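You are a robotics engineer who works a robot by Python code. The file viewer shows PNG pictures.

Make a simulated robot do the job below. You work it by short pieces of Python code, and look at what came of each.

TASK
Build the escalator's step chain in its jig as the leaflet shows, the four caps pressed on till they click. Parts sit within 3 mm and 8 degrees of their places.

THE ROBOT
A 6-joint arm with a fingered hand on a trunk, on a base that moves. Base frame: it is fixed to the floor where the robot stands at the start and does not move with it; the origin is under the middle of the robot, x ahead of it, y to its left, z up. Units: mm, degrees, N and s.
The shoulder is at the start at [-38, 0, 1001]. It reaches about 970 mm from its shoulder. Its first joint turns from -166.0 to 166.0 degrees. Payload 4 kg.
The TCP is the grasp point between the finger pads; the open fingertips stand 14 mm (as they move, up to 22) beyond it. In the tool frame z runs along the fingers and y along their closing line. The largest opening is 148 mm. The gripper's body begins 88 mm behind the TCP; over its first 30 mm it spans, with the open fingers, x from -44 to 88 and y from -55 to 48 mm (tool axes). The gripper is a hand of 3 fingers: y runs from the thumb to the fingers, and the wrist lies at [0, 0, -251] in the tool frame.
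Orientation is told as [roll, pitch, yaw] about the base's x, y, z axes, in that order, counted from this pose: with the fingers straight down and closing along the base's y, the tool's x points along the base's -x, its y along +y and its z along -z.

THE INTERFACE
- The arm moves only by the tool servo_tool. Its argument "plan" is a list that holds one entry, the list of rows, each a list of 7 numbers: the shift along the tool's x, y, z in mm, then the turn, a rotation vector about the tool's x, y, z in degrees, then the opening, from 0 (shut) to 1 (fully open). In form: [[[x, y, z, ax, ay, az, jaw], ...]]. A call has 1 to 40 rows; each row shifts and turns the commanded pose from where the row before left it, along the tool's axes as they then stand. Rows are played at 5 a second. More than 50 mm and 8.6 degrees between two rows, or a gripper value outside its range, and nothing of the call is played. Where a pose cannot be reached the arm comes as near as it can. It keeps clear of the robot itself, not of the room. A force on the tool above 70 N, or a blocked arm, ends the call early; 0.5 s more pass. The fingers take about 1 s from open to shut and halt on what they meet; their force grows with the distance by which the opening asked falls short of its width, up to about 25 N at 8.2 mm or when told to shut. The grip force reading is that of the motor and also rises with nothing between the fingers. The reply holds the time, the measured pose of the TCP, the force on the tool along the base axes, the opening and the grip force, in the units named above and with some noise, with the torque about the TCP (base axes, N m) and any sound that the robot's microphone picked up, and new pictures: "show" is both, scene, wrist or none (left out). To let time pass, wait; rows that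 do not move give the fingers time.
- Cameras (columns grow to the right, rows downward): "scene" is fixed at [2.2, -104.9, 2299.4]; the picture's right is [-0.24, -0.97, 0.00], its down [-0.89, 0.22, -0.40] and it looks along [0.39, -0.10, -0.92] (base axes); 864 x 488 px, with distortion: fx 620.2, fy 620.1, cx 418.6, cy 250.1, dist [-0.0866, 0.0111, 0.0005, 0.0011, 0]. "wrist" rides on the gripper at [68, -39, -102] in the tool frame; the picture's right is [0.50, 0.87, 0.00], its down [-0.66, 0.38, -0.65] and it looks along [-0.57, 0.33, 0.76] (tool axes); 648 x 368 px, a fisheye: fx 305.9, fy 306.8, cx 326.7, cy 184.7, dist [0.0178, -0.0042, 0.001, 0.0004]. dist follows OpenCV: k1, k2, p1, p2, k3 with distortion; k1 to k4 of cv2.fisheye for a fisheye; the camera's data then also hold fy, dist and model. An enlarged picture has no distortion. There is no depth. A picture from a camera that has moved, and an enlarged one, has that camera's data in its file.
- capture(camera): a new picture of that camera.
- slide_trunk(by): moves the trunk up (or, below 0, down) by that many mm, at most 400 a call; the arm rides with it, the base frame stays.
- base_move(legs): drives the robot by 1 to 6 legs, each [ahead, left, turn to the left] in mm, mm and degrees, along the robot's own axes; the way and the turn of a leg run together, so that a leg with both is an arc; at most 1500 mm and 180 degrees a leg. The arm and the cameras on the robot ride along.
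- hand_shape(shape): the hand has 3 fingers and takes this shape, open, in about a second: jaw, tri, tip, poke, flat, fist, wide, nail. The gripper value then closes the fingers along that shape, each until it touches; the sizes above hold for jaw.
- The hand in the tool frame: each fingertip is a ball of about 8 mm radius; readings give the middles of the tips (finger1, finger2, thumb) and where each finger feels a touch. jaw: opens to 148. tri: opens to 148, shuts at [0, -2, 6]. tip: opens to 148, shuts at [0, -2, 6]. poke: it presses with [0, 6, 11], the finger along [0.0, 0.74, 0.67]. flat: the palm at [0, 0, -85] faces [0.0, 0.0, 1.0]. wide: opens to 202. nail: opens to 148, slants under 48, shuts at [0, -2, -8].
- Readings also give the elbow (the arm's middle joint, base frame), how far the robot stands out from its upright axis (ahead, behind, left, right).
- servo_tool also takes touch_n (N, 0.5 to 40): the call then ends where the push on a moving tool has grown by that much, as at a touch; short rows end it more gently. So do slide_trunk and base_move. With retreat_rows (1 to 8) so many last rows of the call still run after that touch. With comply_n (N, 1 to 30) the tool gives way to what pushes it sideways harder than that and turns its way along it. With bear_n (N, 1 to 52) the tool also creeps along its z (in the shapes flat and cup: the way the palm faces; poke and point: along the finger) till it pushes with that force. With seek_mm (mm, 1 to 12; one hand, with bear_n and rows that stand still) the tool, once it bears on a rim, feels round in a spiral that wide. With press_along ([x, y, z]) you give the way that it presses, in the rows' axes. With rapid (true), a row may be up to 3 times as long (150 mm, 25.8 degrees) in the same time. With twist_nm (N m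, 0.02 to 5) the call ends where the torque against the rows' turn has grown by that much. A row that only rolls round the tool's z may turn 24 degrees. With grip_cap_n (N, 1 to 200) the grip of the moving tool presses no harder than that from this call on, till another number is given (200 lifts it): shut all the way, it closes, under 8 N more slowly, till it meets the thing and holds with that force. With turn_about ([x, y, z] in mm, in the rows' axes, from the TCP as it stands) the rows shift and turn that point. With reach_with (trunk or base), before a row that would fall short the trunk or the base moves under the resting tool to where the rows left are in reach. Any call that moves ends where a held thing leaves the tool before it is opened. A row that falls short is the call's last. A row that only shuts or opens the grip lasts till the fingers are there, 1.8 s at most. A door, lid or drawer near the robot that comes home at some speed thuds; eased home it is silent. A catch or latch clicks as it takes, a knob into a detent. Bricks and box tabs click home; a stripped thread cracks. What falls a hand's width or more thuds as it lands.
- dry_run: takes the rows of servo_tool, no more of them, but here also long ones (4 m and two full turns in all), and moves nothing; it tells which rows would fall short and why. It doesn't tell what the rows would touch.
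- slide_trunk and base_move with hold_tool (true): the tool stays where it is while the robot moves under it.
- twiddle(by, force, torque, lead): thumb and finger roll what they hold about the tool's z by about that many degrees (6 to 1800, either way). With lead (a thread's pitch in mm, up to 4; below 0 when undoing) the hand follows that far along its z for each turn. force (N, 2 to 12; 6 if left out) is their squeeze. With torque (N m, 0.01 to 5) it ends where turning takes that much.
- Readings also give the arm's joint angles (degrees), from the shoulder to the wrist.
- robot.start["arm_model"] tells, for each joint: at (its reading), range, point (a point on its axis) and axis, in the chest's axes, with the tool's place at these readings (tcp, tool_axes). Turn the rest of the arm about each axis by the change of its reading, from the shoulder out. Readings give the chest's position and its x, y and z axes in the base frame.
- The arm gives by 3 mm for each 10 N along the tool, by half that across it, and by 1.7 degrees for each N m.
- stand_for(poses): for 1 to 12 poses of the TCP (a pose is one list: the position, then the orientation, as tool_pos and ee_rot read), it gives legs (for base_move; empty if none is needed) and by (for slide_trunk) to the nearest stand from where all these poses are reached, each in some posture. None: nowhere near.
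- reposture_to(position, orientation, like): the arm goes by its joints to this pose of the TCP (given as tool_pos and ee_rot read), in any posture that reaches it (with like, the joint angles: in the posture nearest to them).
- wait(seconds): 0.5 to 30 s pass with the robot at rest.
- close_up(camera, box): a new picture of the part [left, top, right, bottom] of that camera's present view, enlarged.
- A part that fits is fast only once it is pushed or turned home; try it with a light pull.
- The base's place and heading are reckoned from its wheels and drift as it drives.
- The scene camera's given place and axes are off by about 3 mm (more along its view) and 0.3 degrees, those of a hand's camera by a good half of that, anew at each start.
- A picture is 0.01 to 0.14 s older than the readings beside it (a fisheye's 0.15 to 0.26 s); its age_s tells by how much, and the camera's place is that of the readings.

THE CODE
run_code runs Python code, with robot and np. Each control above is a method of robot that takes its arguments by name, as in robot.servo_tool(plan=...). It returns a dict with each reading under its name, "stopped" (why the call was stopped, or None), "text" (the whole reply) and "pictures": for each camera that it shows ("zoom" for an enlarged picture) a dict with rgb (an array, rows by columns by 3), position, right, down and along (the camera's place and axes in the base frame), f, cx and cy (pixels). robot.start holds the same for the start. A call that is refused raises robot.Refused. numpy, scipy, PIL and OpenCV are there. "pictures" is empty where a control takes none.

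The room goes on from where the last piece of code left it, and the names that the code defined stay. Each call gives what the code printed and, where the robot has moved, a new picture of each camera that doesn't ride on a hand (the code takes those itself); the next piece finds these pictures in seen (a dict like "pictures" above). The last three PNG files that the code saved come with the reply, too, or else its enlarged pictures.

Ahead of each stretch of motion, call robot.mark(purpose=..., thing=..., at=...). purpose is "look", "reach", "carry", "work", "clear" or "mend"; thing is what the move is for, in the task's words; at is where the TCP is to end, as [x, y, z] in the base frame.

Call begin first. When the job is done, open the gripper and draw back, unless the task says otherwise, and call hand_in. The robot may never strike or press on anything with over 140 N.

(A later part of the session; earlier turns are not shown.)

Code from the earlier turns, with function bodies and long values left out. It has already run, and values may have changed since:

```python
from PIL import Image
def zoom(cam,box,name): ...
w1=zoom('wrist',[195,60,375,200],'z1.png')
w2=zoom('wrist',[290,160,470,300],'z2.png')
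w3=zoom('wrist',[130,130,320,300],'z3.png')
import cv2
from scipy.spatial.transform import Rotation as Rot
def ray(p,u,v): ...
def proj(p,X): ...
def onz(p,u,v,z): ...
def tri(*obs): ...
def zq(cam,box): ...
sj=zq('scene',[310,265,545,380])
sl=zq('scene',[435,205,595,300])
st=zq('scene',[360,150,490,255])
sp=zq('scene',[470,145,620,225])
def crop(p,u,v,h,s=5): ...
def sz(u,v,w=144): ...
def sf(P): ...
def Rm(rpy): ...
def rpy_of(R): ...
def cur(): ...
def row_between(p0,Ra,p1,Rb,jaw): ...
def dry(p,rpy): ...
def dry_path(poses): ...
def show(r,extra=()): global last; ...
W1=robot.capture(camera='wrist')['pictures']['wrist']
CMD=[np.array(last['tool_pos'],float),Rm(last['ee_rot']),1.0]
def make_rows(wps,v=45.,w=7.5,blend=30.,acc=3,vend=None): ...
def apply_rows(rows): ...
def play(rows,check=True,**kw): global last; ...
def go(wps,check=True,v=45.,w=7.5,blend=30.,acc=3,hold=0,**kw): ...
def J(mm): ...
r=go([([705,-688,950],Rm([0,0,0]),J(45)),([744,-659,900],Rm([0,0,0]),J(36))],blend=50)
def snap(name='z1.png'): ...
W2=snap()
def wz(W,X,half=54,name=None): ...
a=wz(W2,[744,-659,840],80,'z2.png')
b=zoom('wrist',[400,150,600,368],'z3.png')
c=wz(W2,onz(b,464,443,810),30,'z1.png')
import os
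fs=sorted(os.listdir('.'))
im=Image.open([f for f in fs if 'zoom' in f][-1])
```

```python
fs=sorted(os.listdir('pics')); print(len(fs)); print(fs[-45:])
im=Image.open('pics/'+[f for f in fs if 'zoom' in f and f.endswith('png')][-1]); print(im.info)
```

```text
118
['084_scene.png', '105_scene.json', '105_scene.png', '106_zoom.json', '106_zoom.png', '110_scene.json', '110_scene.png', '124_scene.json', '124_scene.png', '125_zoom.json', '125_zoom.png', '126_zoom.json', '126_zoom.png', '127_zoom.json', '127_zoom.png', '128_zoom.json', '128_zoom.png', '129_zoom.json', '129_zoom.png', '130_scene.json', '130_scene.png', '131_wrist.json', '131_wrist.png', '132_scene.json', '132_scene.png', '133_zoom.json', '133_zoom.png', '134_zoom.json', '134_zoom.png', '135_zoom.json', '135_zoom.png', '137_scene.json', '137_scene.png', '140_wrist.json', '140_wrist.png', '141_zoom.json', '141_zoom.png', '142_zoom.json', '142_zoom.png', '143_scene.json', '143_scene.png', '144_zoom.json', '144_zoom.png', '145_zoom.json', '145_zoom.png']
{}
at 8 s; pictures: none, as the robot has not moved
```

```python
import json
from scipy.ndimage import map_coordinates, gaussian_filter
from scipy.optimize import least_squares
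def loadp(n):
    d=json.load(open(f'pics/{n}.json')); d={k:(np.array(v) if isinstance(v,list) else v) for k,v in d.items()}
    d['rgb']=np.array(Image.open(f'pics/{n}.png').convert('RGB')); return d
W1a=loadp('133_zoom'); W1b=loadp('134_zoom'); print({k:v for k,v in W1b.items() if k!='rgb'})
def rect(p,c,half,n=300,gain=True):
    """top-down view on plane z=c[2]; image up = +x, image left = +y"""
    g=(np.arange(n)-(n-1)/2)*2*half/n
    X=np.stack([c[0]-g[:,None]+0*g[None,:],c[1]-g[None,:]+0*g[:,None],np.full((n,n),float(c[2]))],-1).reshape(-1,3)
    uv=proj(p,X).reshape(n,n,2).astype(np.float32)
    im=cv2.remap(p['rgb'],uv[...,0],uv[...,1],cv2.INTER_CUBIC)
    if gain:
        hi=max(np.percentile(im,99),30); im=(np.clip(im/hi,0,1)**0.8*255).astype(np.uint8)
    return im
def fitc(p,c,r,search=(2.0,1.0,0.5),arcs=None,pol=0,fixr=False,N=90,sig=1.0):
    c=np.array(c,float); im=gaussian_filter(p['rgb'].astype(float),(sig,sig,0))
    th=np.arange(N)*360./N
    if arcs is not None:
        m=np.zeros(N,bool)
        for a0,a1 in arcs: m|=((th-a0)%360)<=((a1-a0)%360 or 360)
        th=th[m]
    U=np.stack([np.cos(np.radians(th)),np.sin(np.radians(th)),0*th],1)
    for s in search:
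        t=np.linspace(-s,s,41)
        X=c+U[:,None,:]*(r+t)[None,:,None]; uv=proj(p,X.reshape(-1,3))
        prof=np.stack([map_coordinates(im[...,k],[uv[:,1],uv[:,0]],order=1,mode='nearest') for k in range(3)],-1).reshape(len(th),41,3)
        g=np.gradient(prof,axis=1)
        G=np.linalg.norm(g,axis=2) if pol==0 else np.maximum(pol*g.sum(2),0)
        k=np.argmax(G*np.exp(-0.5*(t/(1.2*s))**2),1); wt=G[np.arange(len(th)),k]; ok=(k>0)&(k<40)&(wt>0)
        E=(c+U*(r+t[k])[:,None])[ok]; wt=np.sqrt(np.minimum(wt[ok]/np.median(wt[ok]),1.0))
        f=lambda q:wt*(np.hypot(E[:,0]-q[0],E[:,1]-q[1])-(r if fixr else q[2]))
        q=least_squares(f,[c[0],c[1],r],loss='cauchy',f_scale=max(0.1,s*0.15)).x
        c[:2]=q[:2]; r=r if fixr else q[2]
    res=np.abs(np.hypot(E[:,0]-c[0],E[:,1]-c[1])-r)
    return dict(c=c,r=r,E=E,med=np.median(res),p=p,inl=(res<0.25).sum()/len(th))
def viz(fits,name='z1.png',n=240,cols=6,labels=None):
    ims=[]
    for i,f_ in enumerate(fits):
        half=f_['r']*1.7; im=rect(f_['p'],f_['c'],half,n).copy(); s=n/(2*half)
        for e in f_['E']: cv2.circle(im,(int(round(((n-1)/2-(e[1]-f_['c'][1])*s)*16)),int(round(((n-1)/2-(e[0]-f_['c'][0])*s)*16))),14,(255,0,0),-1,cv2.LINE_AA,4)
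        for a_ in np.radians(np.arange(0,360,15)+2): cv2.circle(im,(int(((n-1)/2+f_['r']*s*np.cos(a_))*16),int(((n-1)/2+f_['r']*s*np.sin(a_))*16)),14,(0,255,0),-1,cv2.LINE_AA,4)
        cv2.putText(im,(labels[i] if labels else str(i))+' d%.2f'%(2*f_['r']),(2,14),0,0.45,(255,255,0),1); ims.append(im)
    cols=min(cols,len(ims))
    while len(ims)%cols: ims.append(np.zeros_like(ims[0]))
    Image.fromarray(np.vstack([np.hstack(ims[i:i+cols]) for i in range(0,len(ims),cols)])).save(name)
OBS=[];fits=[];labs=[]
def add(view,name,p,uv,z,r,**kw):
    f_=fitc(p,onz(p,*uv,z),r,**kw); OBS.append((view,name,f_)); fits.append(f_); labs.append(view+name)
ZL=820
hl={'L1n':(161,403.5),'L1f':(115,165),'L3n':(403,366),'L3f':(349,130),'L4n':(520.5,345.5),'L4f':(458.5,111.5),'L6n':(724.5,321.5),'L6f':(660.5,88)}
for k,uv in hl.items(): add('S',k,sl,uv,ZL,7.8,pol=1)
for k,uv in {'L1n':(495.5,241),'L1f':(411,351),'L3n':(310,154),'L3f':(240.5,282.5),'L4n':(204.5,106.5),'L4f':(150.5,248.5)}.items(): add('0',k,w3,uv,ZL,7.8,pol=1)
for k,uv in {'L6n':(407,156.5),'L6f':(257,285),'L4n':(521,235),'L4f':(370,347),'L3f':(428,375),'L3n':(585,272),'L1f':(539,430)}.items(): add('1',k,W1b,uv,ZL,7.8,pol=1)
for k,uv in {'L4f':(548,58),'L3f':(579,104),'L1f':(612,173)}.items():
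    X=onz(W2,*uv,ZL); z_=wz(W2,X); add('2',k,z_,proj(z_,X),ZL,7.8,pol=1)
viz(fits,labels=labs)
for v_,n_,f_ in OBS: print(v_,n_,f_['c'],round(2*f_['r'],2),round(f_['med'],2))
```

```text
{'position': array([ 280.1, -947.2, 1227.9]), 'right': array([-0.5 ,  0.87,  0.  ]), 'down': array([0.66, 0.38, 0.66]), 'along': array([ 0.57,  0.33, -0.76]), 'f': 906.5, 'cx': 116.5, 'cy': 179.1, 'age_s': 0.233}
S L1n [ 513.74 -344.09  820.  ] 15.25 0.02
S L1f [ 646.08 -355.53  820.  ] 15.33 0.03
S L3n [ 504.28 -467.55  820.  ] 15.26 0.02
S L3f [ 636.62 -479.12  820.  ] 15.36 0.02
S L4n [ 500.78 -528.4   820.  ] 15.27 0.03
S L4f [ 633.37 -537.46  820.  ] 15.33 0.03
S L6n [ 488.85 -632.83  820.  ] 15.24 0.02
S L6f [ 621.29 -644.17  820.  ] 15.3 0.02
0 L1n [ 515.98 -341.29  820.  ] 15.4 0.02
0 L1f [ 648.76 -353.64  820.  ] 15.37 0.01
0 L3n [ 505.59 -464.89  820.  ] 15.35 0.02
0 L3f [ 638.16 -477.45  820.  ] 15.35 0.01
0 L4n [ 501.7 -525.8  820. ] 15.47 0.01
0 L4f [ 634.53 -535.78  820.  ] 15.32 0.02
1 L6n [ 488.04 -632.38  820.  ] 15.41 0.02
1 L6f [ 621.08 -644.54  820.  ] 15.51 0.02
1 L4n [ 500.75 -527.33  820.  ] 15.34 0.02
1 L4f [ 634.02 -537.17  820.  ] 15.47 0.02
1 L3f [ 637.8  -478.52  820.  ] 15.44 0.02
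1 L3n [ 504.65 -466.02  820.  ] 15.27 0.02
1 L1f [ 648.06 -354.14  820.  ] 15.35 0.01
2 L4f [ 636.14 -540.2   820.  ] 15.46 0.03
2 L3f [ 639.82 -481.48  820.  ] 15.35 0.04
2 L1f [ 650.06 -356.72  820.  ] 15.28 0.07
at 8 s; pictures: z1.png
```

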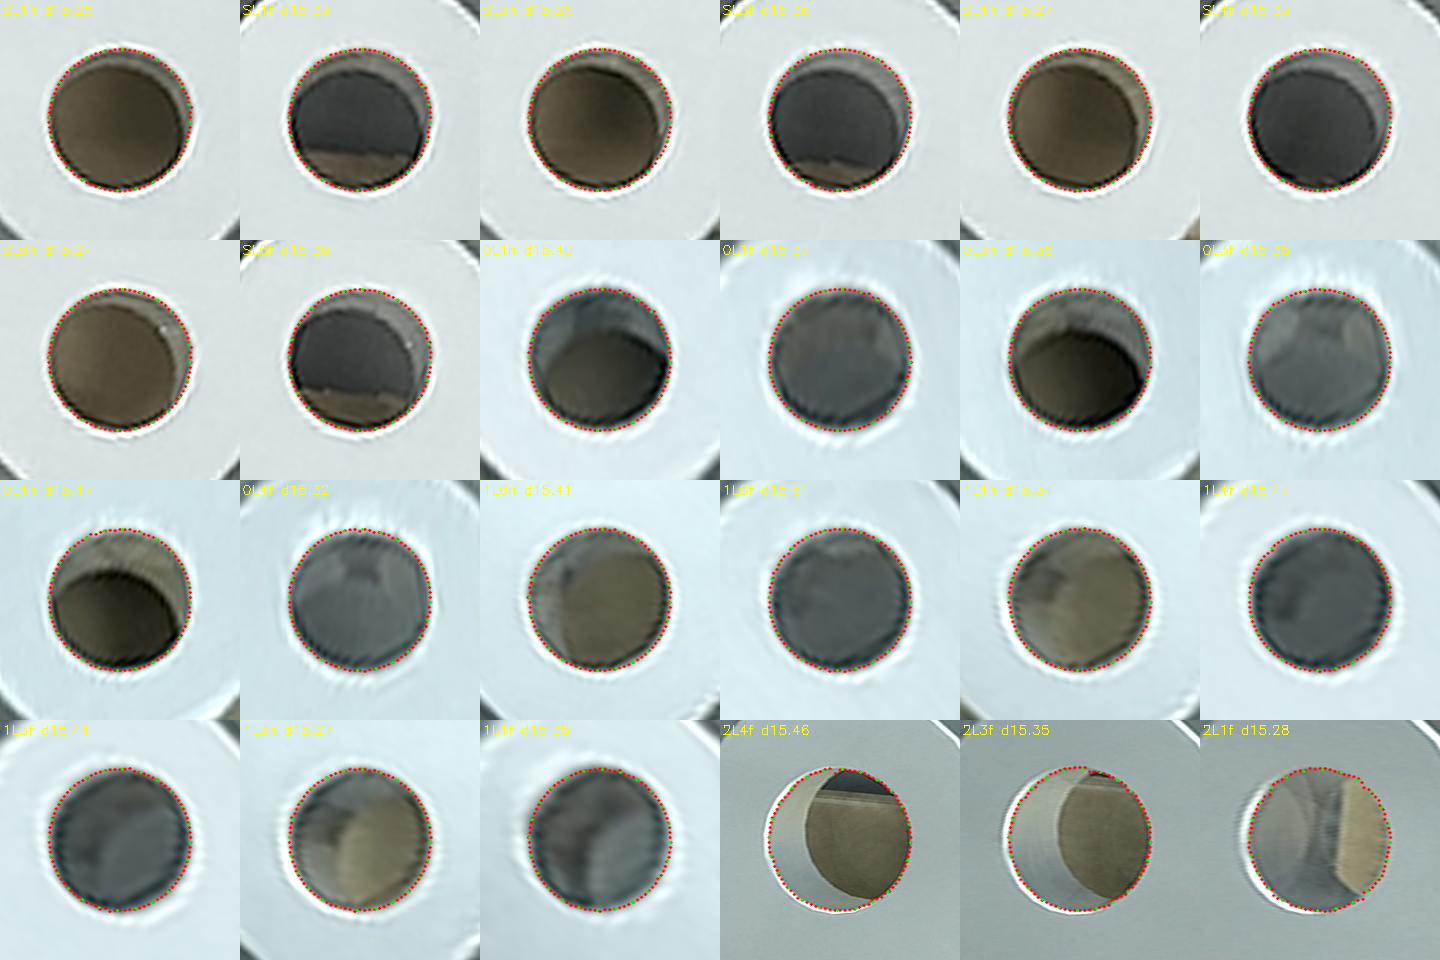

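```python
n0=len(OBS); fits=[];labs=[]
add('S','scFR',sj,(783.5,194.5),818,4.7,pol=-1); add('S','scFL',sj,(71,278),818,4.7,pol=-1); add('S','scNL',sj,(77,379.5),818,4.7,pol=-1)
add('0','scFR',w1,(102,298.5),818,4.7,pol=-1); add('0','scFL',w2,(453.5,340),818,4.7,pol=-1); add('0','scNL',w2,(541,283.5),818,4.7,pol=-1); add('1','scFR',W1a,(306.5,562.5),818,4.7,pol=-1)
add('S','r3',sj,(382,114),827,12.8,pol=-1); add('S','r2',sj,(114,153),827,12.8,pol=-1); add('0','r3',w2,(101,285),827,12.8,pol=-1); add('0','r2',w2,(328,392),827,12.8,pol=-1)
s4z=loadp([f for f in fs if f.endswith('zoom.json')][10][:-5]); print(s4z['f'],s4z['cx'])
for k,A,B in [('s4',(sj,(728.5,248)),(w1,(223,303))),('s3',(sj,(533.5,271.5)),(w1,(460,447))),('s2',(sj,(337,294.5)),(w2,(293,195))),('s1',(sj,(140,318)),(w2,(451,290)))]:
    add('S',k,*A,824,12.2,pol=1); add('0',k,*B,824,12.2,pol=1)
viz(fits,labels=labs)
for v_,n_,f_ in OBS[n0:]: print(v_,n_,f_['c'],round(2*f_['r'],2),round(f_['med'],2))
zw=wz(W2,onz(W2,375,200,818),60,'z2.png'); zc=wz(W2,onz(W2,448,78,835),54,'z3.png')
```

```text
2861.9 402.4
S scFR [ 412.11 -475.71  818.  ] 9.28 0.03
S scFL [469.62   9.28 818.  ] 9.11 0.03
S scNL [400.45  17.66 818.  ] 9.22 0.04
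0 scFR [ 411.96 -472.87  818.  ] 9.08 0.03
0 scFL [473.19  11.4  818.  ] 9.0 0.03
0 scNL [403.94  20.17 818.  ] 9.22 0.04
1 scFR [ 411.89 -477.44  818.  ] 9.52 0.04
S r3 [ 531.14 -221.56  827.  ] 25.88 0.02
S r2 [546.88 -35.91 827.  ] 25.76 0.02
0 r3 [ 533.78 -219.27  827.  ] 26.21 0.02
0 r2 [550.97 -33.19 827.  ] 26.19 0.03
S s4 [ 382.89 -426.92  824.  ] 23.21 0.02
0 s4 [ 383.31 -424.07  824.  ] 22.94 0.03
S s3 [ 398.53 -294.84  824.  ] 23.25 0.02
0 s3 [ 400.04 -292.29  824.  ] 23.06 0.02
S s2 [ 414.28 -162.83  824.  ] 23.21 0.02
0 s2 [ 416.9  -160.13  824.  ] 23.03 0.03
S s1 [429.94 -30.81 824.  ] 23.41 0.02
0 s1 [433.54 -28.07 824.  ] 23.03 0.03
at 8 s; pictures: z1.png, z2.png, z3.png
```

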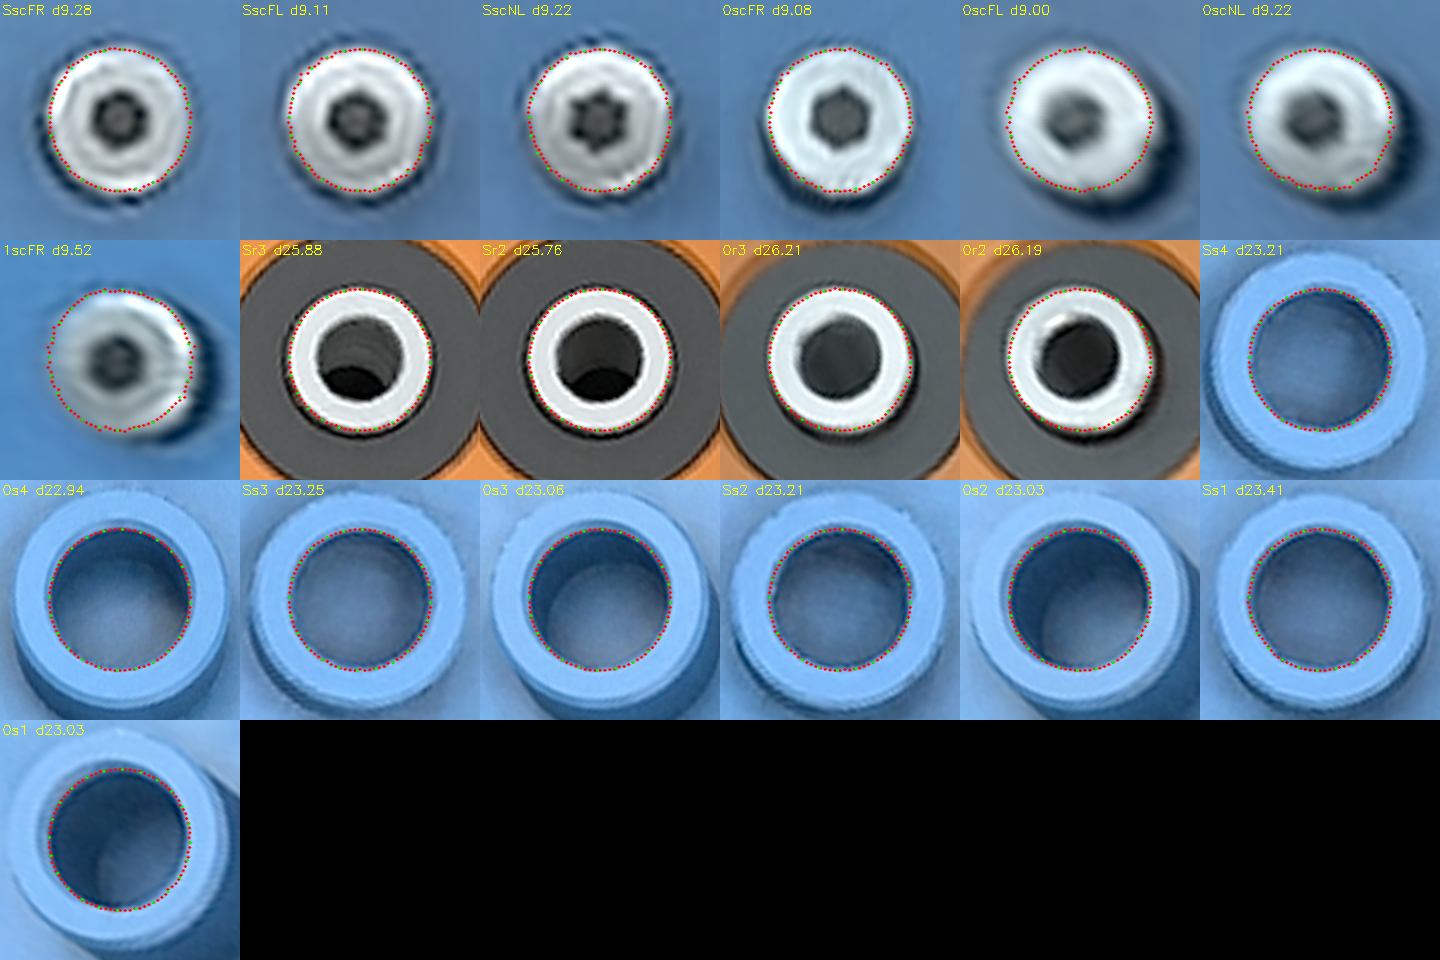

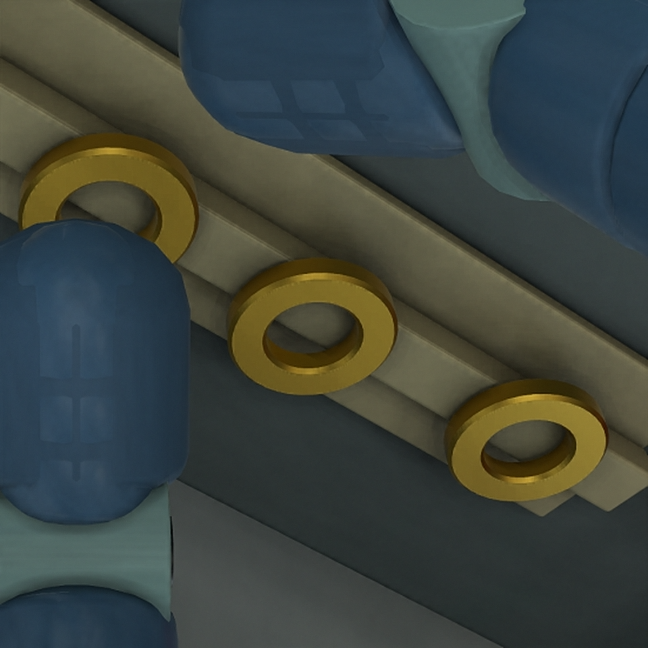

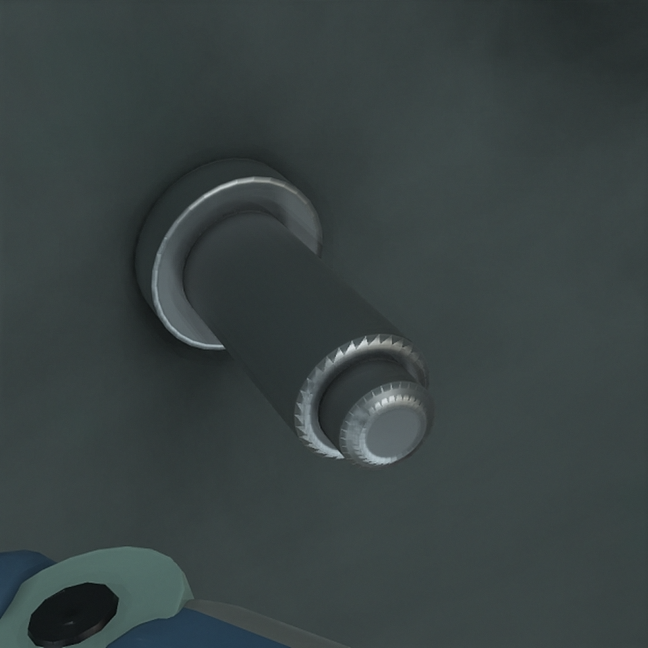

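```python
PTS=[(v_,n_,f_['p'],proj(f_['p'],f_['c']),0.15) for v_,n_,f_ in OBS if not (n_[:2]=='sc')]
PTS+=[(v_,n_,f_['p'],proj(f_['p'],f_['c']),0.3) for v_,n_,f_ in OBS if (n_[:2]=='sc')]
PTS+=[('2','pC',zc,(394,433),.2),('2','pD',a,(286.5,425),.2),('S','pC',sp,(396,304),.3),('S','pD',sp,(478,179.5),.3),('1','pC',W1b,(257,413),.5),
 ('S','pA',st,(243,243),.3),('S','pB',st,(415,355),.3),('0','pA',w3,(531,534),.7),('0','pB',w3,(487,453),.7),('1','pA',W1b,(578,594),.8),('1','pB',W1b,(603,525),.8),
 ('2','w1',zw,(527,447),.3),('2','w2',zw,(313,334),.3),('S','w1',sp,(136.5,166.5),.3),('S','w2',sp,(235,152),.3),('1','w1',W1b,(242,472),.6),('1','w2',W1b,(195,454),.6),('2','pA',b,(502,364),.7)]
def camR(p): return np.stack([p['right'],p['down'],p['along']],1)
def adj(p,dt,dr,world=None):
    q=dict(p); R=camR(p); pos=np.array(p['position'])+R@dt; R=R@Rot.from_rotvec(dr,degrees=True).as_matrix()
    if world is not None:
        Rw=Rot.from_rotvec(world[3:],degrees=True).as_matrix(); c0=np.array([500,-400,820.]); pos=Rw@(pos-c0)+c0+world[:3]; R=Rw@R
    q['position']=pos; q['right'],q['down'],q['along']=R.T; return q
names=sorted(set(x[1] for x in PTS)); 
X0={}
for v_,n_,p_,uv,s_ in PTS:
    if v_=='S': X0[n_]=onz(p_,*uv,{'L':820,'s':820,'r':827,'p':862,'w':818}[n_[0]])
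def unpack(x): return x[:6],x[6:12],x[12:18],x[18:24],x[24:30],dict(zip(names,x[30:].reshape(-1,3)))
def resid(x):
    sc,wr,dr0,e1,e2,X=unpack(x); out=[]
    for v_,n_,p_,uv,s_ in PTS:
        q=adj(p_,sc[:3],sc[3:]) if v_=='S' else adj(p_,wr[:3],wr[3:],{'0':dr0,'1':e1,'2':e2}[v_])
        dist=np.dot(X[n_]-q['position'],q['along'])
        out+=list((proj(q,X[n_])-uv)*dist/q['f']/s_)
    out+=list(sc/[3,3,6,.3,.3,.3])+list(wr/[1.7,1.7,3,.17,.17,.17])+list(dr0/[5,5,.5,.08,.08,.4])+list(e1/[.3,.3,.3,.05,.05,.05])+list(e2/[.3,.3,.3,.05,.05,.05])
    for grp in (['L1n','L1f','L3n','L3f','L4n','L4f','L6n','L6f','w1','w2'],['s1','s2','s3','s4'],['pA','pB','pC','pD'],['r2','r3'],['scFR','scFL','scNL']):
        g=[k for k in grp if k[0]!='w']; zs=np.array([X[k][2] for k in g]); out+=list((zs-zs.mean())/.1)
    out.append((X['w1'][2]-X['w2'][2])/.1)
    return np.array(out)
x0=np.r_[np.zeros(30),np.array([X0[k] for k in names]).ravel()]
sol=least_squares(resid,x0,loss='soft_l1'); sc,wr,dr0,e1,e2,XB=unpack(sol.x)
cov=np.linalg.inv(sol.jac.T@sol.jac); sd=np.sqrt(np.diag(cov))
print('scene',sc,'wrist',wr,sd[6:12],'drift',dr0,e1,e2,'rms',np.sqrt(np.mean(resid(sol.x)**2)))
for i,k in enumerate(names): print(k,XB[k],sd[30+3*i:33+3*i])
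```

```text
scene [-0.41 -0.78 -5.64  0.2  -0.01  0.63] wrist [-0.04 -0.4   0.65 -0.03 -0.33  0.18] [1.62 1.69 2.91 0.05 0.05 0.07] drift [ 1.11 -0.41  0.12  0.02  0.    0.09] [ 0.1  -0.08 -0.02 -0.01  0.01 -0.  ] [-0.11  0.07 -0.04  0.02  0.    0.01] rms 0.4387422436139679
L1f [ 652.5  -357.45  818.91] [2.17 1.89 2.56]
L1n [ 519.28 -344.51  818.89] [2.15 1.84 2.56]
L3f [ 641.54 -481.56  818.9 ] [2.16 1.85 2.56]
L3n [ 508.39 -468.39  818.9 ] [2.14 1.81 2.55]
L4f [ 637.53 -540.09  818.93] [2.17 1.84 2.56]
L4n [ 504.22 -529.46  818.9 ] [2.15 1.8  2.55]
L6f [ 624.17 -647.11  818.88] [2.18 1.84 2.56]
L6n [ 491.   -634.21  818.87] [2.16 1.81 2.55]
pA [ 775.66 -200.98  863.51] [2.24 2.04 2.59]
pB [ 682.11 -278.17  863.53] [2.2  1.94 2.59]
pC [ 693.67 -603.92  863.56] [2.18 1.86 2.59]
pD [ 748.24 -663.34  863.55] [2.24 1.86 2.59]
r2 [556.67 -34.93 824.61] [2.22 2.05 2.57]
r3 [ 538.71 -221.69  824.61] [2.16 1.9  2.57]
s1 [439.14 -28.59 820.71] [2.22 2.   2.57]
s2 [ 421.87 -161.36  820.73] [2.18 1.89 2.57]
s3 [ 404.5  -294.15  820.7 ] [2.15 1.82 2.57]
s4 [ 387.22 -426.81  820.7 ] [2.14 1.79 2.57]
scFL [479.77  11.52 814.11] [2.25 2.07 2.57]
scFR [ 416.38 -476.24  814.11] [2.15 1.8  2.57]
scNL [410.01  20.62 814.1 ] [2.26 2.05 2.57]
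w1 [ 820.96 -522.6   816.38] [2.25 1.95 2.62]
w2 [ 816.81 -571.74  816.38] [2.26 1.93 2.62]
at 8 s; pictures: none, as the robot has not moved
```

```python
WR=wr.copy()
def cal(p): return adj(p,WR[:3],WR[3:])
def sync(rot=False):
    CMD[0]=cur()[0]
    if rot: CMD[1]=cur()[1]
sync()
r=go([([748.2,-661.5,880],Rm([0,0,0]),J(36)),([748.2,-661.5,846],Rm([0,0,0]),J(36))],v=22,blend=12,acc=2)
W3=cal(snap()); a3=cal(wz(W3,[748,-663,835],70,'z2.png'))
print(r['fingertips'], proj(a3,XB['pD']))
```

```text
t 9.6 stop=None pos [746.6, -662.4, 843.9] rot [0.0, 0.0, 0.2] err [-1.6 -0.9 -2.1] [0.  0.  0.2] F [0.5, -0.9, -0.6] gap 37.2 grip 0.1 
[[21.7, 13.2, 6.1], [-22.2, 13.0, 6.0], [-0.1, -25.9, 6.1]] [317.69 531.13]
at 10 s; pictures: scene, z1.png, z2.png
```

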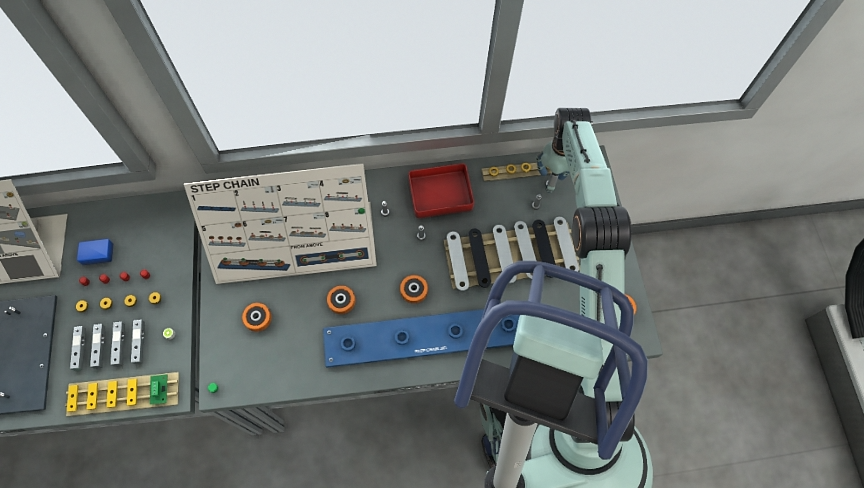

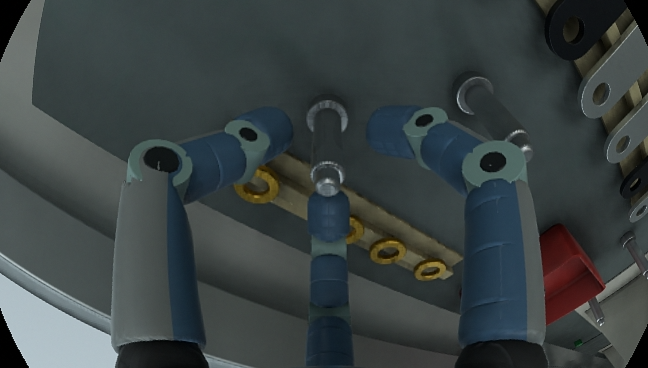

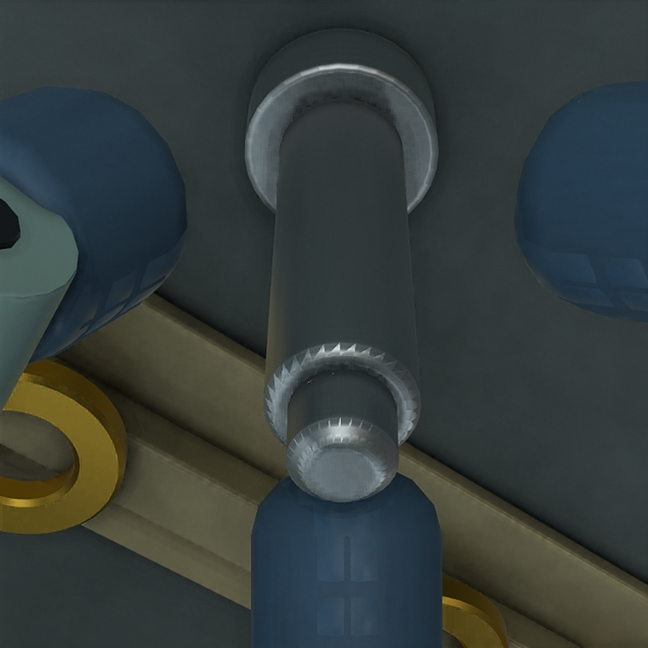

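```python
rr=robot.capture(camera='wrist'); print(rr['text']); print(rr.keys())
def tcp_of(p):
    R=camR(p); Rc=np.array([[0.5,0.866,0],[-0.6547,0.378,-0.6547],[-0.567,0.327,0.756]]).T
    Rt=R@Rc.T; return p['position']-Rt@np.array([68,-39,-102.]), rpy_of(Rt)
for n,q in [('W0',w1),('W1',W1),('W1b',W1b),('W2',W2),('a',a),('b',b),('zw',zw),('zc',zc),('now',rr['pictures']['wrist'])]: print(n,*tcp_of(q))
print(a3['f'])
print(tri((a3,341,472),(cal(a),286.5,425)))
print(tri((a3,341,472),(adj(sp,sc[:3],sc[3:]),478,179.5)))
```

```text
taken
dict_keys(['stopped', 'text', 'taken', 'pictures'])
W0 [ 203.73 -392.85 1126.1 ] [-0.02 -0.02  0.01]
W1 [ 348.27 -908.35 1125.95] [ 0.04 -0.03 -0.17]
W1b [ 348.27 -908.35 1125.95] [ 0.04 -0.03 -0.17]
W2 [ 745.84 -659.08  903.11] [-0.03  0.13 -0.26]
a [ 745.84 -659.08  903.11] [-0.03  0.13 -0.26]
b [ 745.84 -659.08  903.11] [-0.03  0.13 -0.26]
zw [ 745.84 -659.08  903.11] [-0.03  0.13 -0.26]
zc [ 745.84 -659.08  903.11] [-0.03  0.13 -0.26]
now [ 745.58 -662.48  844.1 ] [-0.   -0.01  0.21]
1370.9
(array([ 756.93, -657.68,  844.96]), [1.4, 1.4])
(array([ 746.83, -663.62,  860.44]), [2.4, 2.4])
at 10 s; pictures: none, as the robot has not moved
```

```python
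r=robot.wait(seconds=0.5); show(r,['fingertips'])
W4=cal(snap(None)); print(tcp_of(W4))
a4=cal(wz(W3,[748,-663,835],70,'z2.png'))
g1=cv2.cvtColor(a3['rgb'],cv2.COLOR_RGB2GRAY).astype(np.float32); g2=cv2.cvtColor(a4['rgb'],cv2.COLOR_RGB2GRAY).astype(np.float32)
print(cv2.phaseCorrelate(g1[330:510,250:430],g2[330:510,250:430]),cv2.phaseCorrelate(g1[20:220,230:450],g2[20:220,230:450]),a4['age_s'])
```

```text
t 10.1 stopped None pos [746.7, -662.5, 844.2] rot [0.0, 0.0, 0.2] F [0.5, -0.4, 0.6] gap 37.2 grip 0.0
fingertips [[21.7, 13.2, 6.1], [-22.2, 13.0, 6.0], [-0.1, -25.9, 6.1]]
(array([ 746.19, -663.18,  843.62]), array([-0.12, -0.14, -0.15]))
((-7.235773661060222, 43.54472089731695), 0.5208150160754168) ((-5.714009193136121, 26.12299930224171), 0.4637844106038411) 0.247
at 10 s; pictures: scene, z2.png
```

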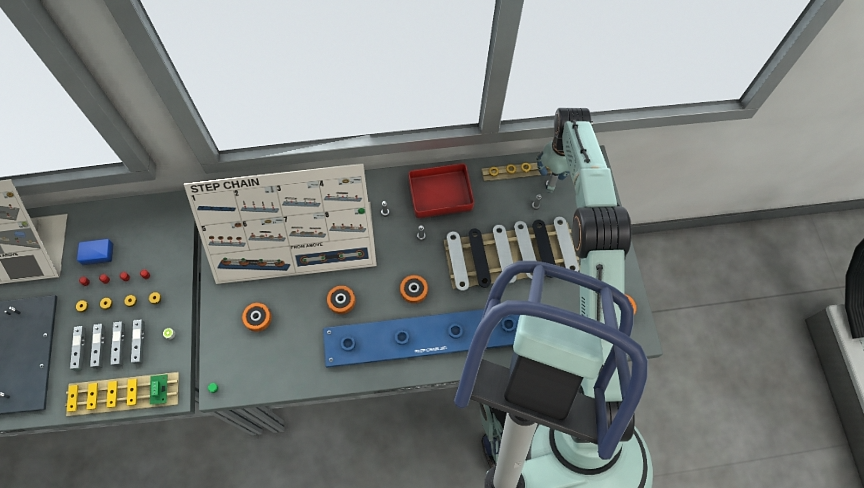

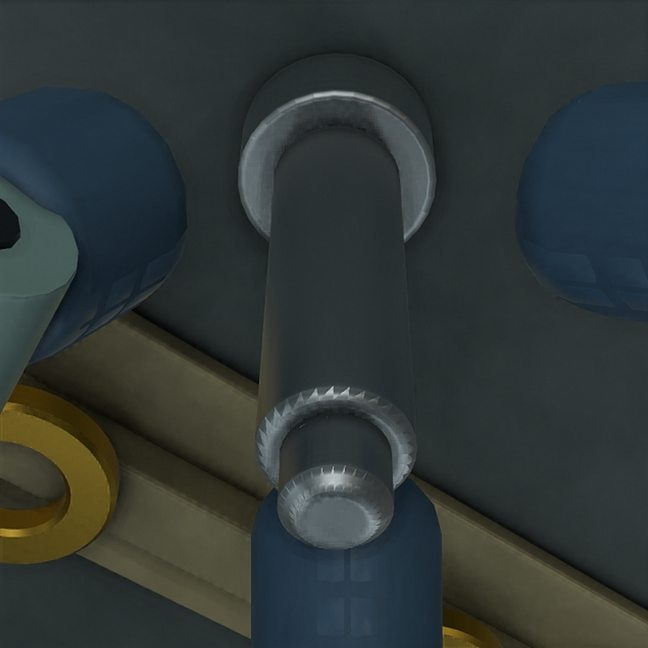

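```python
W4=snap(None); a4=wz(W3,[748,-663,835],70)
fits=[];labs=[];n0=len(OBS)
for k,uv in {'L4f':(603,98),'L3f':(622,146),'L1f':(640,212)}.items():
    X=XB[k]; z_=wz(W4,X); add('4',k,z_,proj(cal(z_),X),ZL,7.8,pol=1)
viz(fits,labels=labs)
zw4=wz(W4,XB['w2'],60,'z2.png'); zc4=wz(W4,XB['pC']-[0,0,20],60,'z3.png')
for v_,n_,f_ in OBS[n0:]: print(v_,n_,f_['c'],round(2*f_['r'],2),round(f_['med'],2))
```

```text
4 L4f [ 633.69 -539.39  820.  ] 15.43 0.04
4 L3f [ 637.39 -480.34  820.  ] 15.39 0.07
4 L1f [ 647.76 -355.11  820.  ] 15.14 0.09
at 10 s; pictures: z1.png, z2.png, z3.png
```

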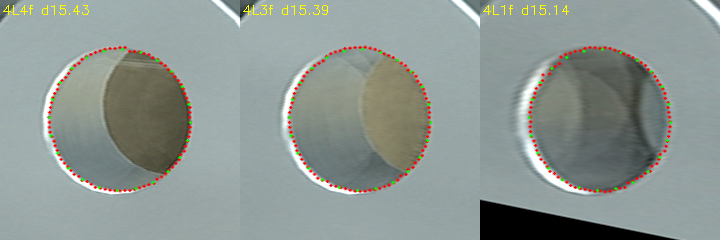

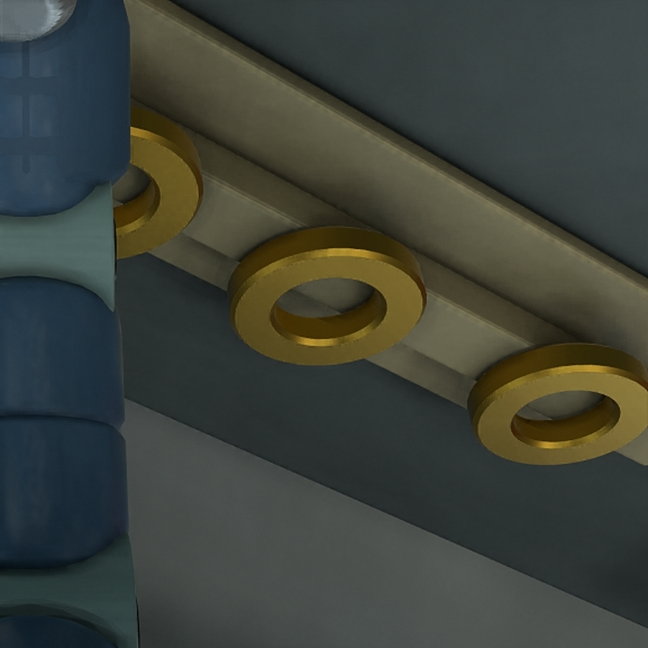

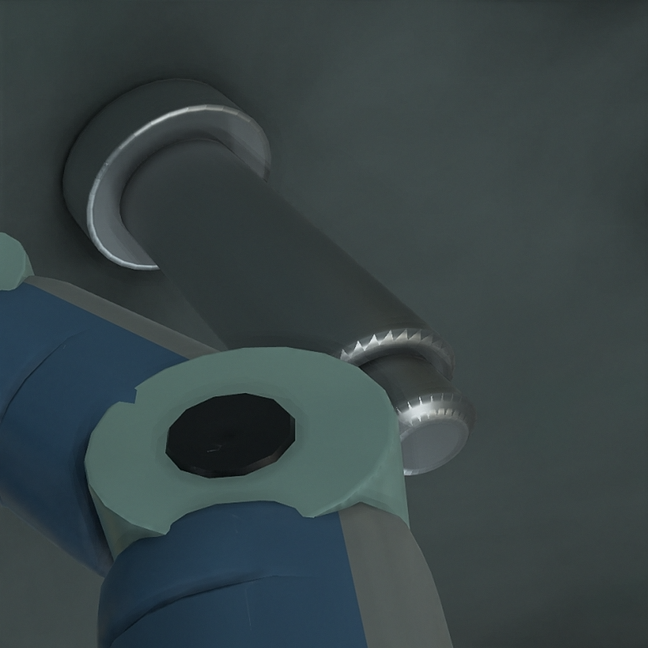

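```python
PTS+=[(v_,n_,f_['p'],proj(f_['p'],f_['c']),0.3) for v_,n_,f_ in OBS[n0:]]
PTS+=[('4','pD',a4,(335.5,521),.15),('4','pC',zc4,(435,446),.3),('4','w2',zw4,(328,311),.3),('4','w1',zw4,(566,419),.3)]
def unpack(x): return x[:6],x[6:12],x[12:18],x[18:24],x[24:30],x[30:36],dict(zip(names,x[36:].reshape(-1,3)))
def resid(x):
    sc,wr,dr0,e1,e2,e4,X=unpack(x); out=[]
    for v_,n_,p_,uv,s_ in PTS:
        q=adj(p_,sc[:3],sc[3:]) if v_=='S' else adj(p_,wr[:3],wr[3:],{'0':dr0,'1':e1,'2':e2,'4':e4}[v_])
        dist=np.dot(X[n_]-q['position'],q['along'])
        out+=list((proj(q,X[n_])-uv)*dist/q['f']/s_)
    out+=list(sc/[3,3,6,.3,.3,.3])+list(wr/[1.7,1.7,3,.17,.17,.17])+list(dr0/[5,5,.5,.08,.08,.4])+list(e1/[2,2,.3,.05,.05,.15])+list(e2/[4,4,4,.2,.2,.3])+list(e4/[.2,.2,.2,.04,.04,.04])
    for g in (['L1n','L1f','L3n','L3f','L4n','L4f','L6n','L6f'],['s1','s2','s3','s4'],['pA','pB','pC','pD'],['r2','r3'],['scFR','scFL','scNL'],['w1','w2']):
        zs=np.array([X[k][2] for k in g]); out+=list((zs-zs.mean())/.1)
    return np.array(out)
x0=np.r_[np.zeros(36),np.array([XB[k] for k in names]).ravel()]
sol=least_squares(resid,x0,loss='soft_l1'); sc,wr,dr0,e1,e2,e4,XB=unpack(sol.x)
cov=np.linalg.inv(sol.jac.T@sol.jac); sd=np.sqrt(np.diag(cov))
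print('scene',sc,'wrist',wr,sd[6:12],'drift',dr0,e1,e2,e4,'rms',np.sqrt(np.mean(resid(sol.x)**2)))
for i,k in enumerate(names): print(k,XB[k],sd[36+3*i:39+3*i])
WR=wr.copy()
```

```text
scene [ 0.6  -0.26 -1.24  0.13  0.05  0.41] wrist [ 0.16  0.    0.52  0.02 -0.1   0.  ] [1.62 1.63 2.84 0.06 0.11 0.11] drift [ 0.34 -4.12  0.3  -0.02 -0.02  0.02] [ 1.16 -1.17 -0.08 -0.01 -0.   -0.02] [-2.2   0.45 -0.26  0.05 -0.15 -0.02] [-0.01  0.02 -0.01  0.02  0.02  0.01] rms 0.43021508906479916
L1f [ 648.76 -358.67  820.6 ] [2.21 1.98 2.5 ]
L1n [ 516.2  -346.25  820.57] [2.14 1.96 2.5 ]
L3f [ 638.39 -482.34  820.58] [2.13 1.89 2.5 ]
L3n [ 505.81 -469.68  820.6 ] [2.08 1.88 2.51]
L4f [ 634.65 -540.66  820.6 ] [2.12 1.86 2.5 ]
L4n [ 501.91 -530.56  820.58] [2.06 1.85 2.5 ]
L6f [ 621.78 -647.37  820.57] [2.12 1.84 2.5 ]
L6n [ 489.18 -635.03  820.56] [2.07 1.84 2.5 ]
pA [ 770.53 -202.38  865.32] [2.48 2.21 2.49]
pB [ 677.85 -279.53  865.35] [2.3  2.06 2.49]
pC [ 690.61 -603.96  865.39] [2.13 1.86 2.49]
pD [ 745.08 -662.79  865.37] [2.2  1.85 2.49]
r2 [552.2  -37.89 826.26] [2.5  2.38 2.53]
r3 [ 535.06 -223.86  826.27] [2.25 2.09 2.53]
s1 [435.22 -31.93 822.41] [2.45 2.38 2.55]
s2 [ 418.55 -164.17  822.42] [2.27 2.17 2.55]
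s3 [ 401.75 -296.48  822.4 ] [2.15 2.02 2.55]
s4 [ 385.05 -428.7   822.39] [2.07 1.93 2.55]
scFL [475.46   8.07 815.88] [2.55 2.47 2.55]
scFR [ 414.2  -477.85  815.88] [2.07 1.91 2.55]
scNL [406.03  16.93 815.88] [2.54 2.49 2.55]
w1 [ 816.81 -522.46  818.53] [2.29 2.   2.53]
w2 [ 812.92 -571.47  818.53] [2.28 1.97 2.53]
at 10 s; pictures: none, as the robot has not moved
```

```python
CMD[0]=np.array([745.9,-662.8,843.7])
r=play([row_between(CMD[0],CMD[1],CMD[0]+[-1.3,-0.2,0],CMD[1],J(24)),[0,0,0,0,0,0,0],[0,0,0,0,0,0,0]],grip_cap_n=12)
print(r['text'])
W5=snap(); a5=wz(W3,[748,-663,835],70,'z2.png')
```

```text
t 11.8 stop=None pos [744.3, -662.2, 845.1] rot [0.0, 0.0, 0.2] err [-0.3  0.8  1.4] [0.  0.  0.2] F [0.0, 0.3, -0.9] gap 10.7 grip 8.4 
time: 11.8
tool_pos: [744.3, -662.2, 845.1]
ee_rot: [0.0, 0.0, 0.2]
force: [0.0, 0.3, -0.9]
mean force: [0.05, -0.2, 0.32]
wrist_torque: [-0.03, 0.0, 0.0]
finger_gap: 10.7
grasp_force: 8.4
shape: jaw
fingertips: [[8.9, 5.4, 5.2], [-10.5, 6.5, 6.6], [-0.5, -12.5, 5.8]]
touch: [[3.7, 2.8, 6.3], [-7.2, 3.1, 5.3], [-0.6, -8.0, 5.0]]
joint angles: [13.4, 41.5, 0.0, 61.0, 2.8, 66.5, -104.8]
elbow: [421.5, -582.0, 1195.4]
joints allow a turn about the tool's z of: [270.0, -60.0]
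trunk travel left (down, up): [-150.0, 167.0]
robot x, y, heading: [144.5, -517.6, -0.3]
stands out: [652.0, 316.0, 358.0, 260.0]
chest position: [80.2, -514.2, 1006.4]
chest axes: [[0.9806, -0.0051, -0.1961], [0.0052, 1.0, 0.0], [0.1961, -0.001, 0.9806]]
at 12 s; pictures: scene, z1.png, z2.png
```

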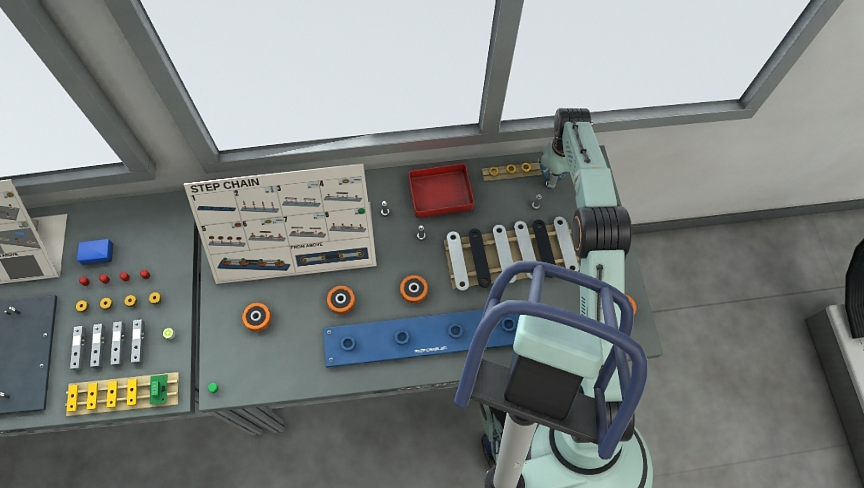

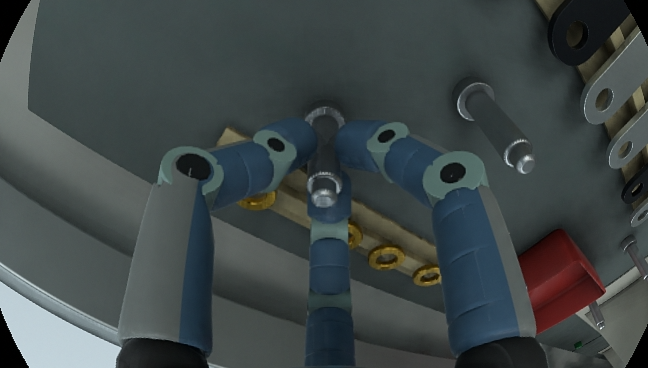

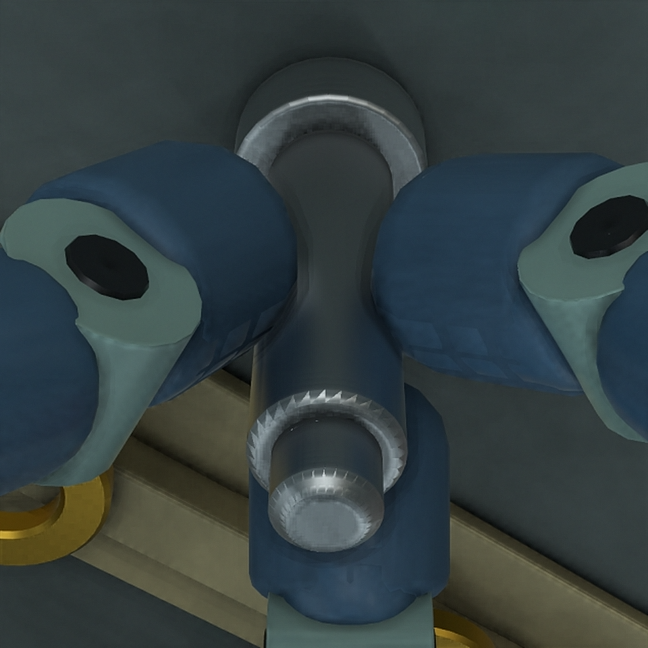

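```python
A4=cal(a4)
def overlay(p,circs,name='z1.png',scale=2):
    im=cv2.resize(p['rgb'],None,fx=scale,fy=scale,interpolation=cv2.INTER_CUBIC); hi=max(np.percentile(im,99.5),30); im=(np.clip(im/hi,0,1)**0.75*255).astype(np.uint8).copy()
    for c_,r_,*col in circs:
        th=np.radians(np.arange(0,360,6)); uv=proj(p,np.array(c_)+r_*np.stack([np.cos(th),np.sin(th),0*th],1))
        for u,v in uv: cv2.circle(im,(int(((u+.5)*scale-.5)*16),int(((v+.5)*scale-.5)*16)),20,col[0] if col else (255,0,0),-1,cv2.LINE_AA,4)
    if name: Image.fromarray(im).save(name)
    return im
top=onz(A4,335.5,521,865.37); print(top)
def on_axis(p,u,v,xy):
    o,d=ray(p,u,v); t=np.dot(np.array(xy)-o[:2],d[:2])/np.dot(d[:2],d[:2]); return o+t*d
for nme,uv,r_,z_ in [('headtop',(337,178),10.8,811),('shoulder',(336,447),7,856)]:
    f_=fitc(A4,onz(A4,*uv,z_),r_,search=(1,.5),arcs=[(110,310)],pol=-1); X=on_axis(A4,*proj(A4,f_['c']),top[:2]); print(nme,f_['c'],f_['r'],X,f_['r']*(A4['position'][2]-X[2])/(A4['position'][2]-z_))
x,y=top[:2]
overlay(A4,[(top,3),([x,y,863.5],4.6),([x,y,855],7),([x,y,810.5],11,(0,255,0)),([x,y,803],11,(0,255,255)),([x,y,811],7)]);
```

```text
[ 745.23 -662.74  865.37]
headtop [ 745.11 -663.16  811.  ] 10.620140517423579 [ 745.38 -663.    810.49] 10.660666275252678
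shoulder [ 745.53 -662.3   856.  ] 6.816611673314067 [ 745.12 -662.54  856.56] 6.774205618471026
at 12 s; pictures: z1.png
```

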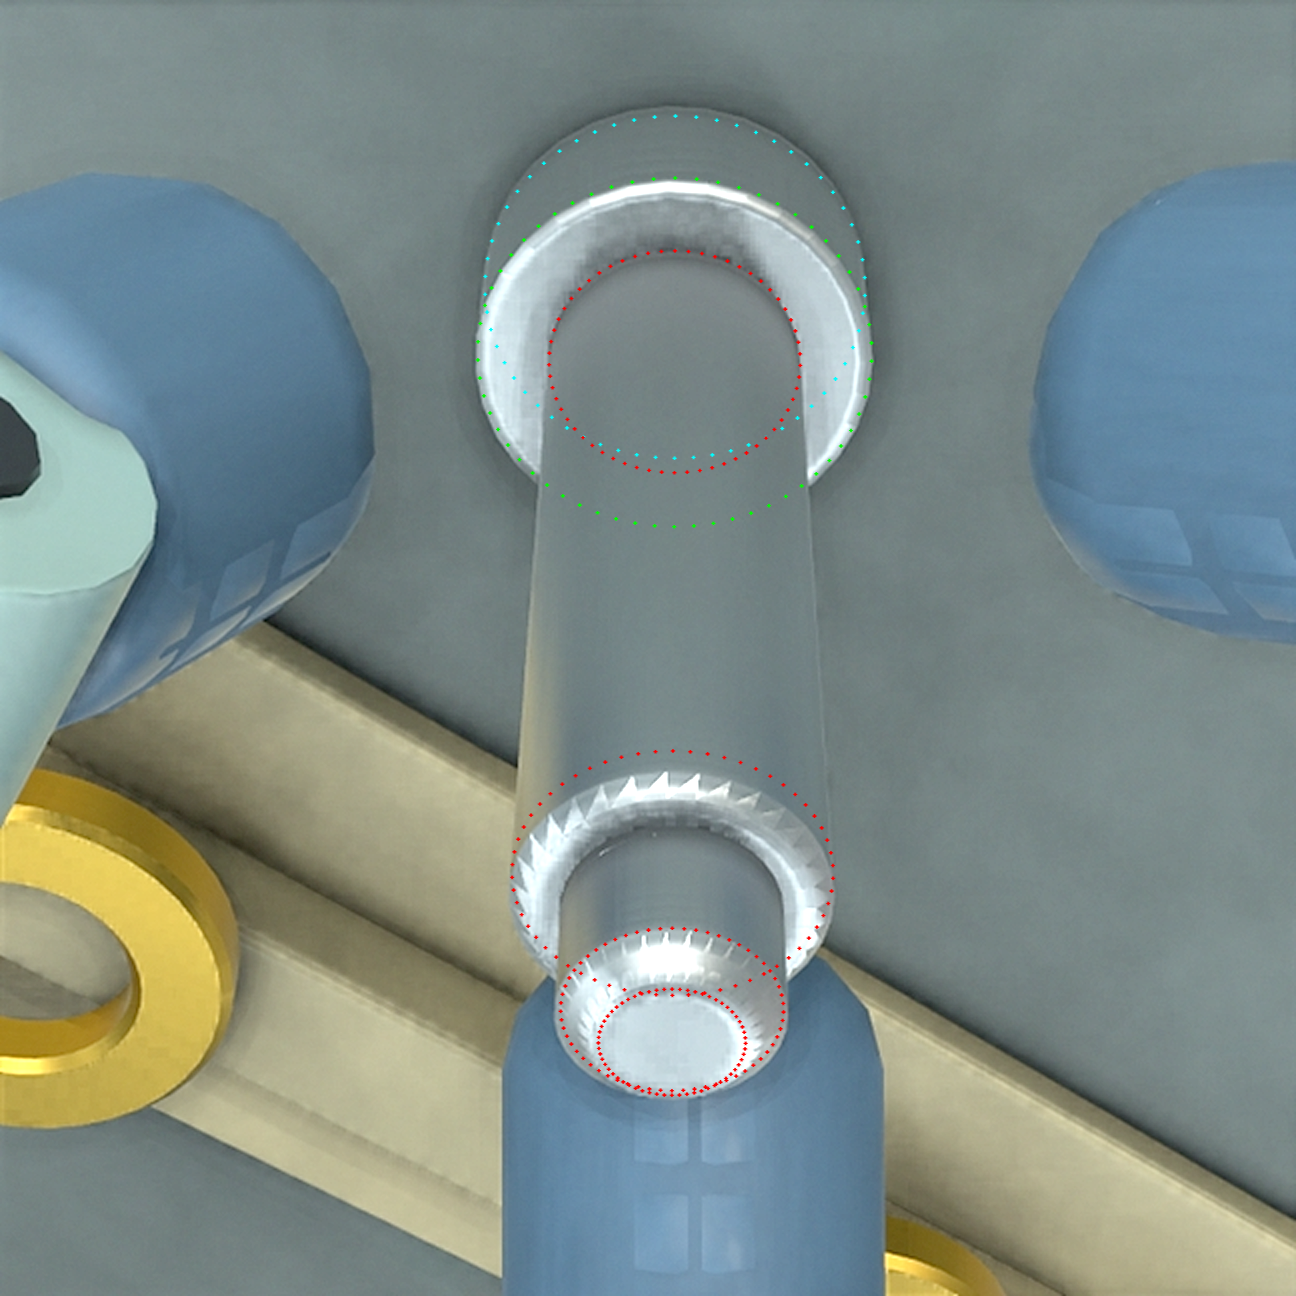

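```python
robot.mark(purpose='carry',thing='pin',at=[384.2,-428.2,857])
RZ=lambda y:Rm([0,0,y])
r=go([([744.5,-663,930],RZ(0),0),([384.2,-428.2,915],RZ(0),0),([384.2,-428.2,874],RZ(0),0)],hold=2)
print(r['fingertips'],r.get('touch'),r.get('mean force'))
W=cal(snap()); z_=cal(wz(W,[385,-428.7,850],70,'z2.png'))
```

```text
t 15.3 stop=None pos [384.0, -427.0, 874.6] rot [0.0, 0.0, 0.2] err [-0.2  1.2  0.6] [0.  0.  0.2] F [-0.4, -0.1, -1.6] gap 10.5 grip 11.2 
[[9.8, 4.9, 5.3], [-10.5, 6.5, 6.6], [-0.5, -12.5, 5.8]] [[4.3, 3.2, 6.0], [-7.1, 3.0, 6.2], [-0.8, -7.7, 5.4]] [0.49, 0.17, -1.26]
at 15 s; pictures: scene, z1.png, z2.png
```

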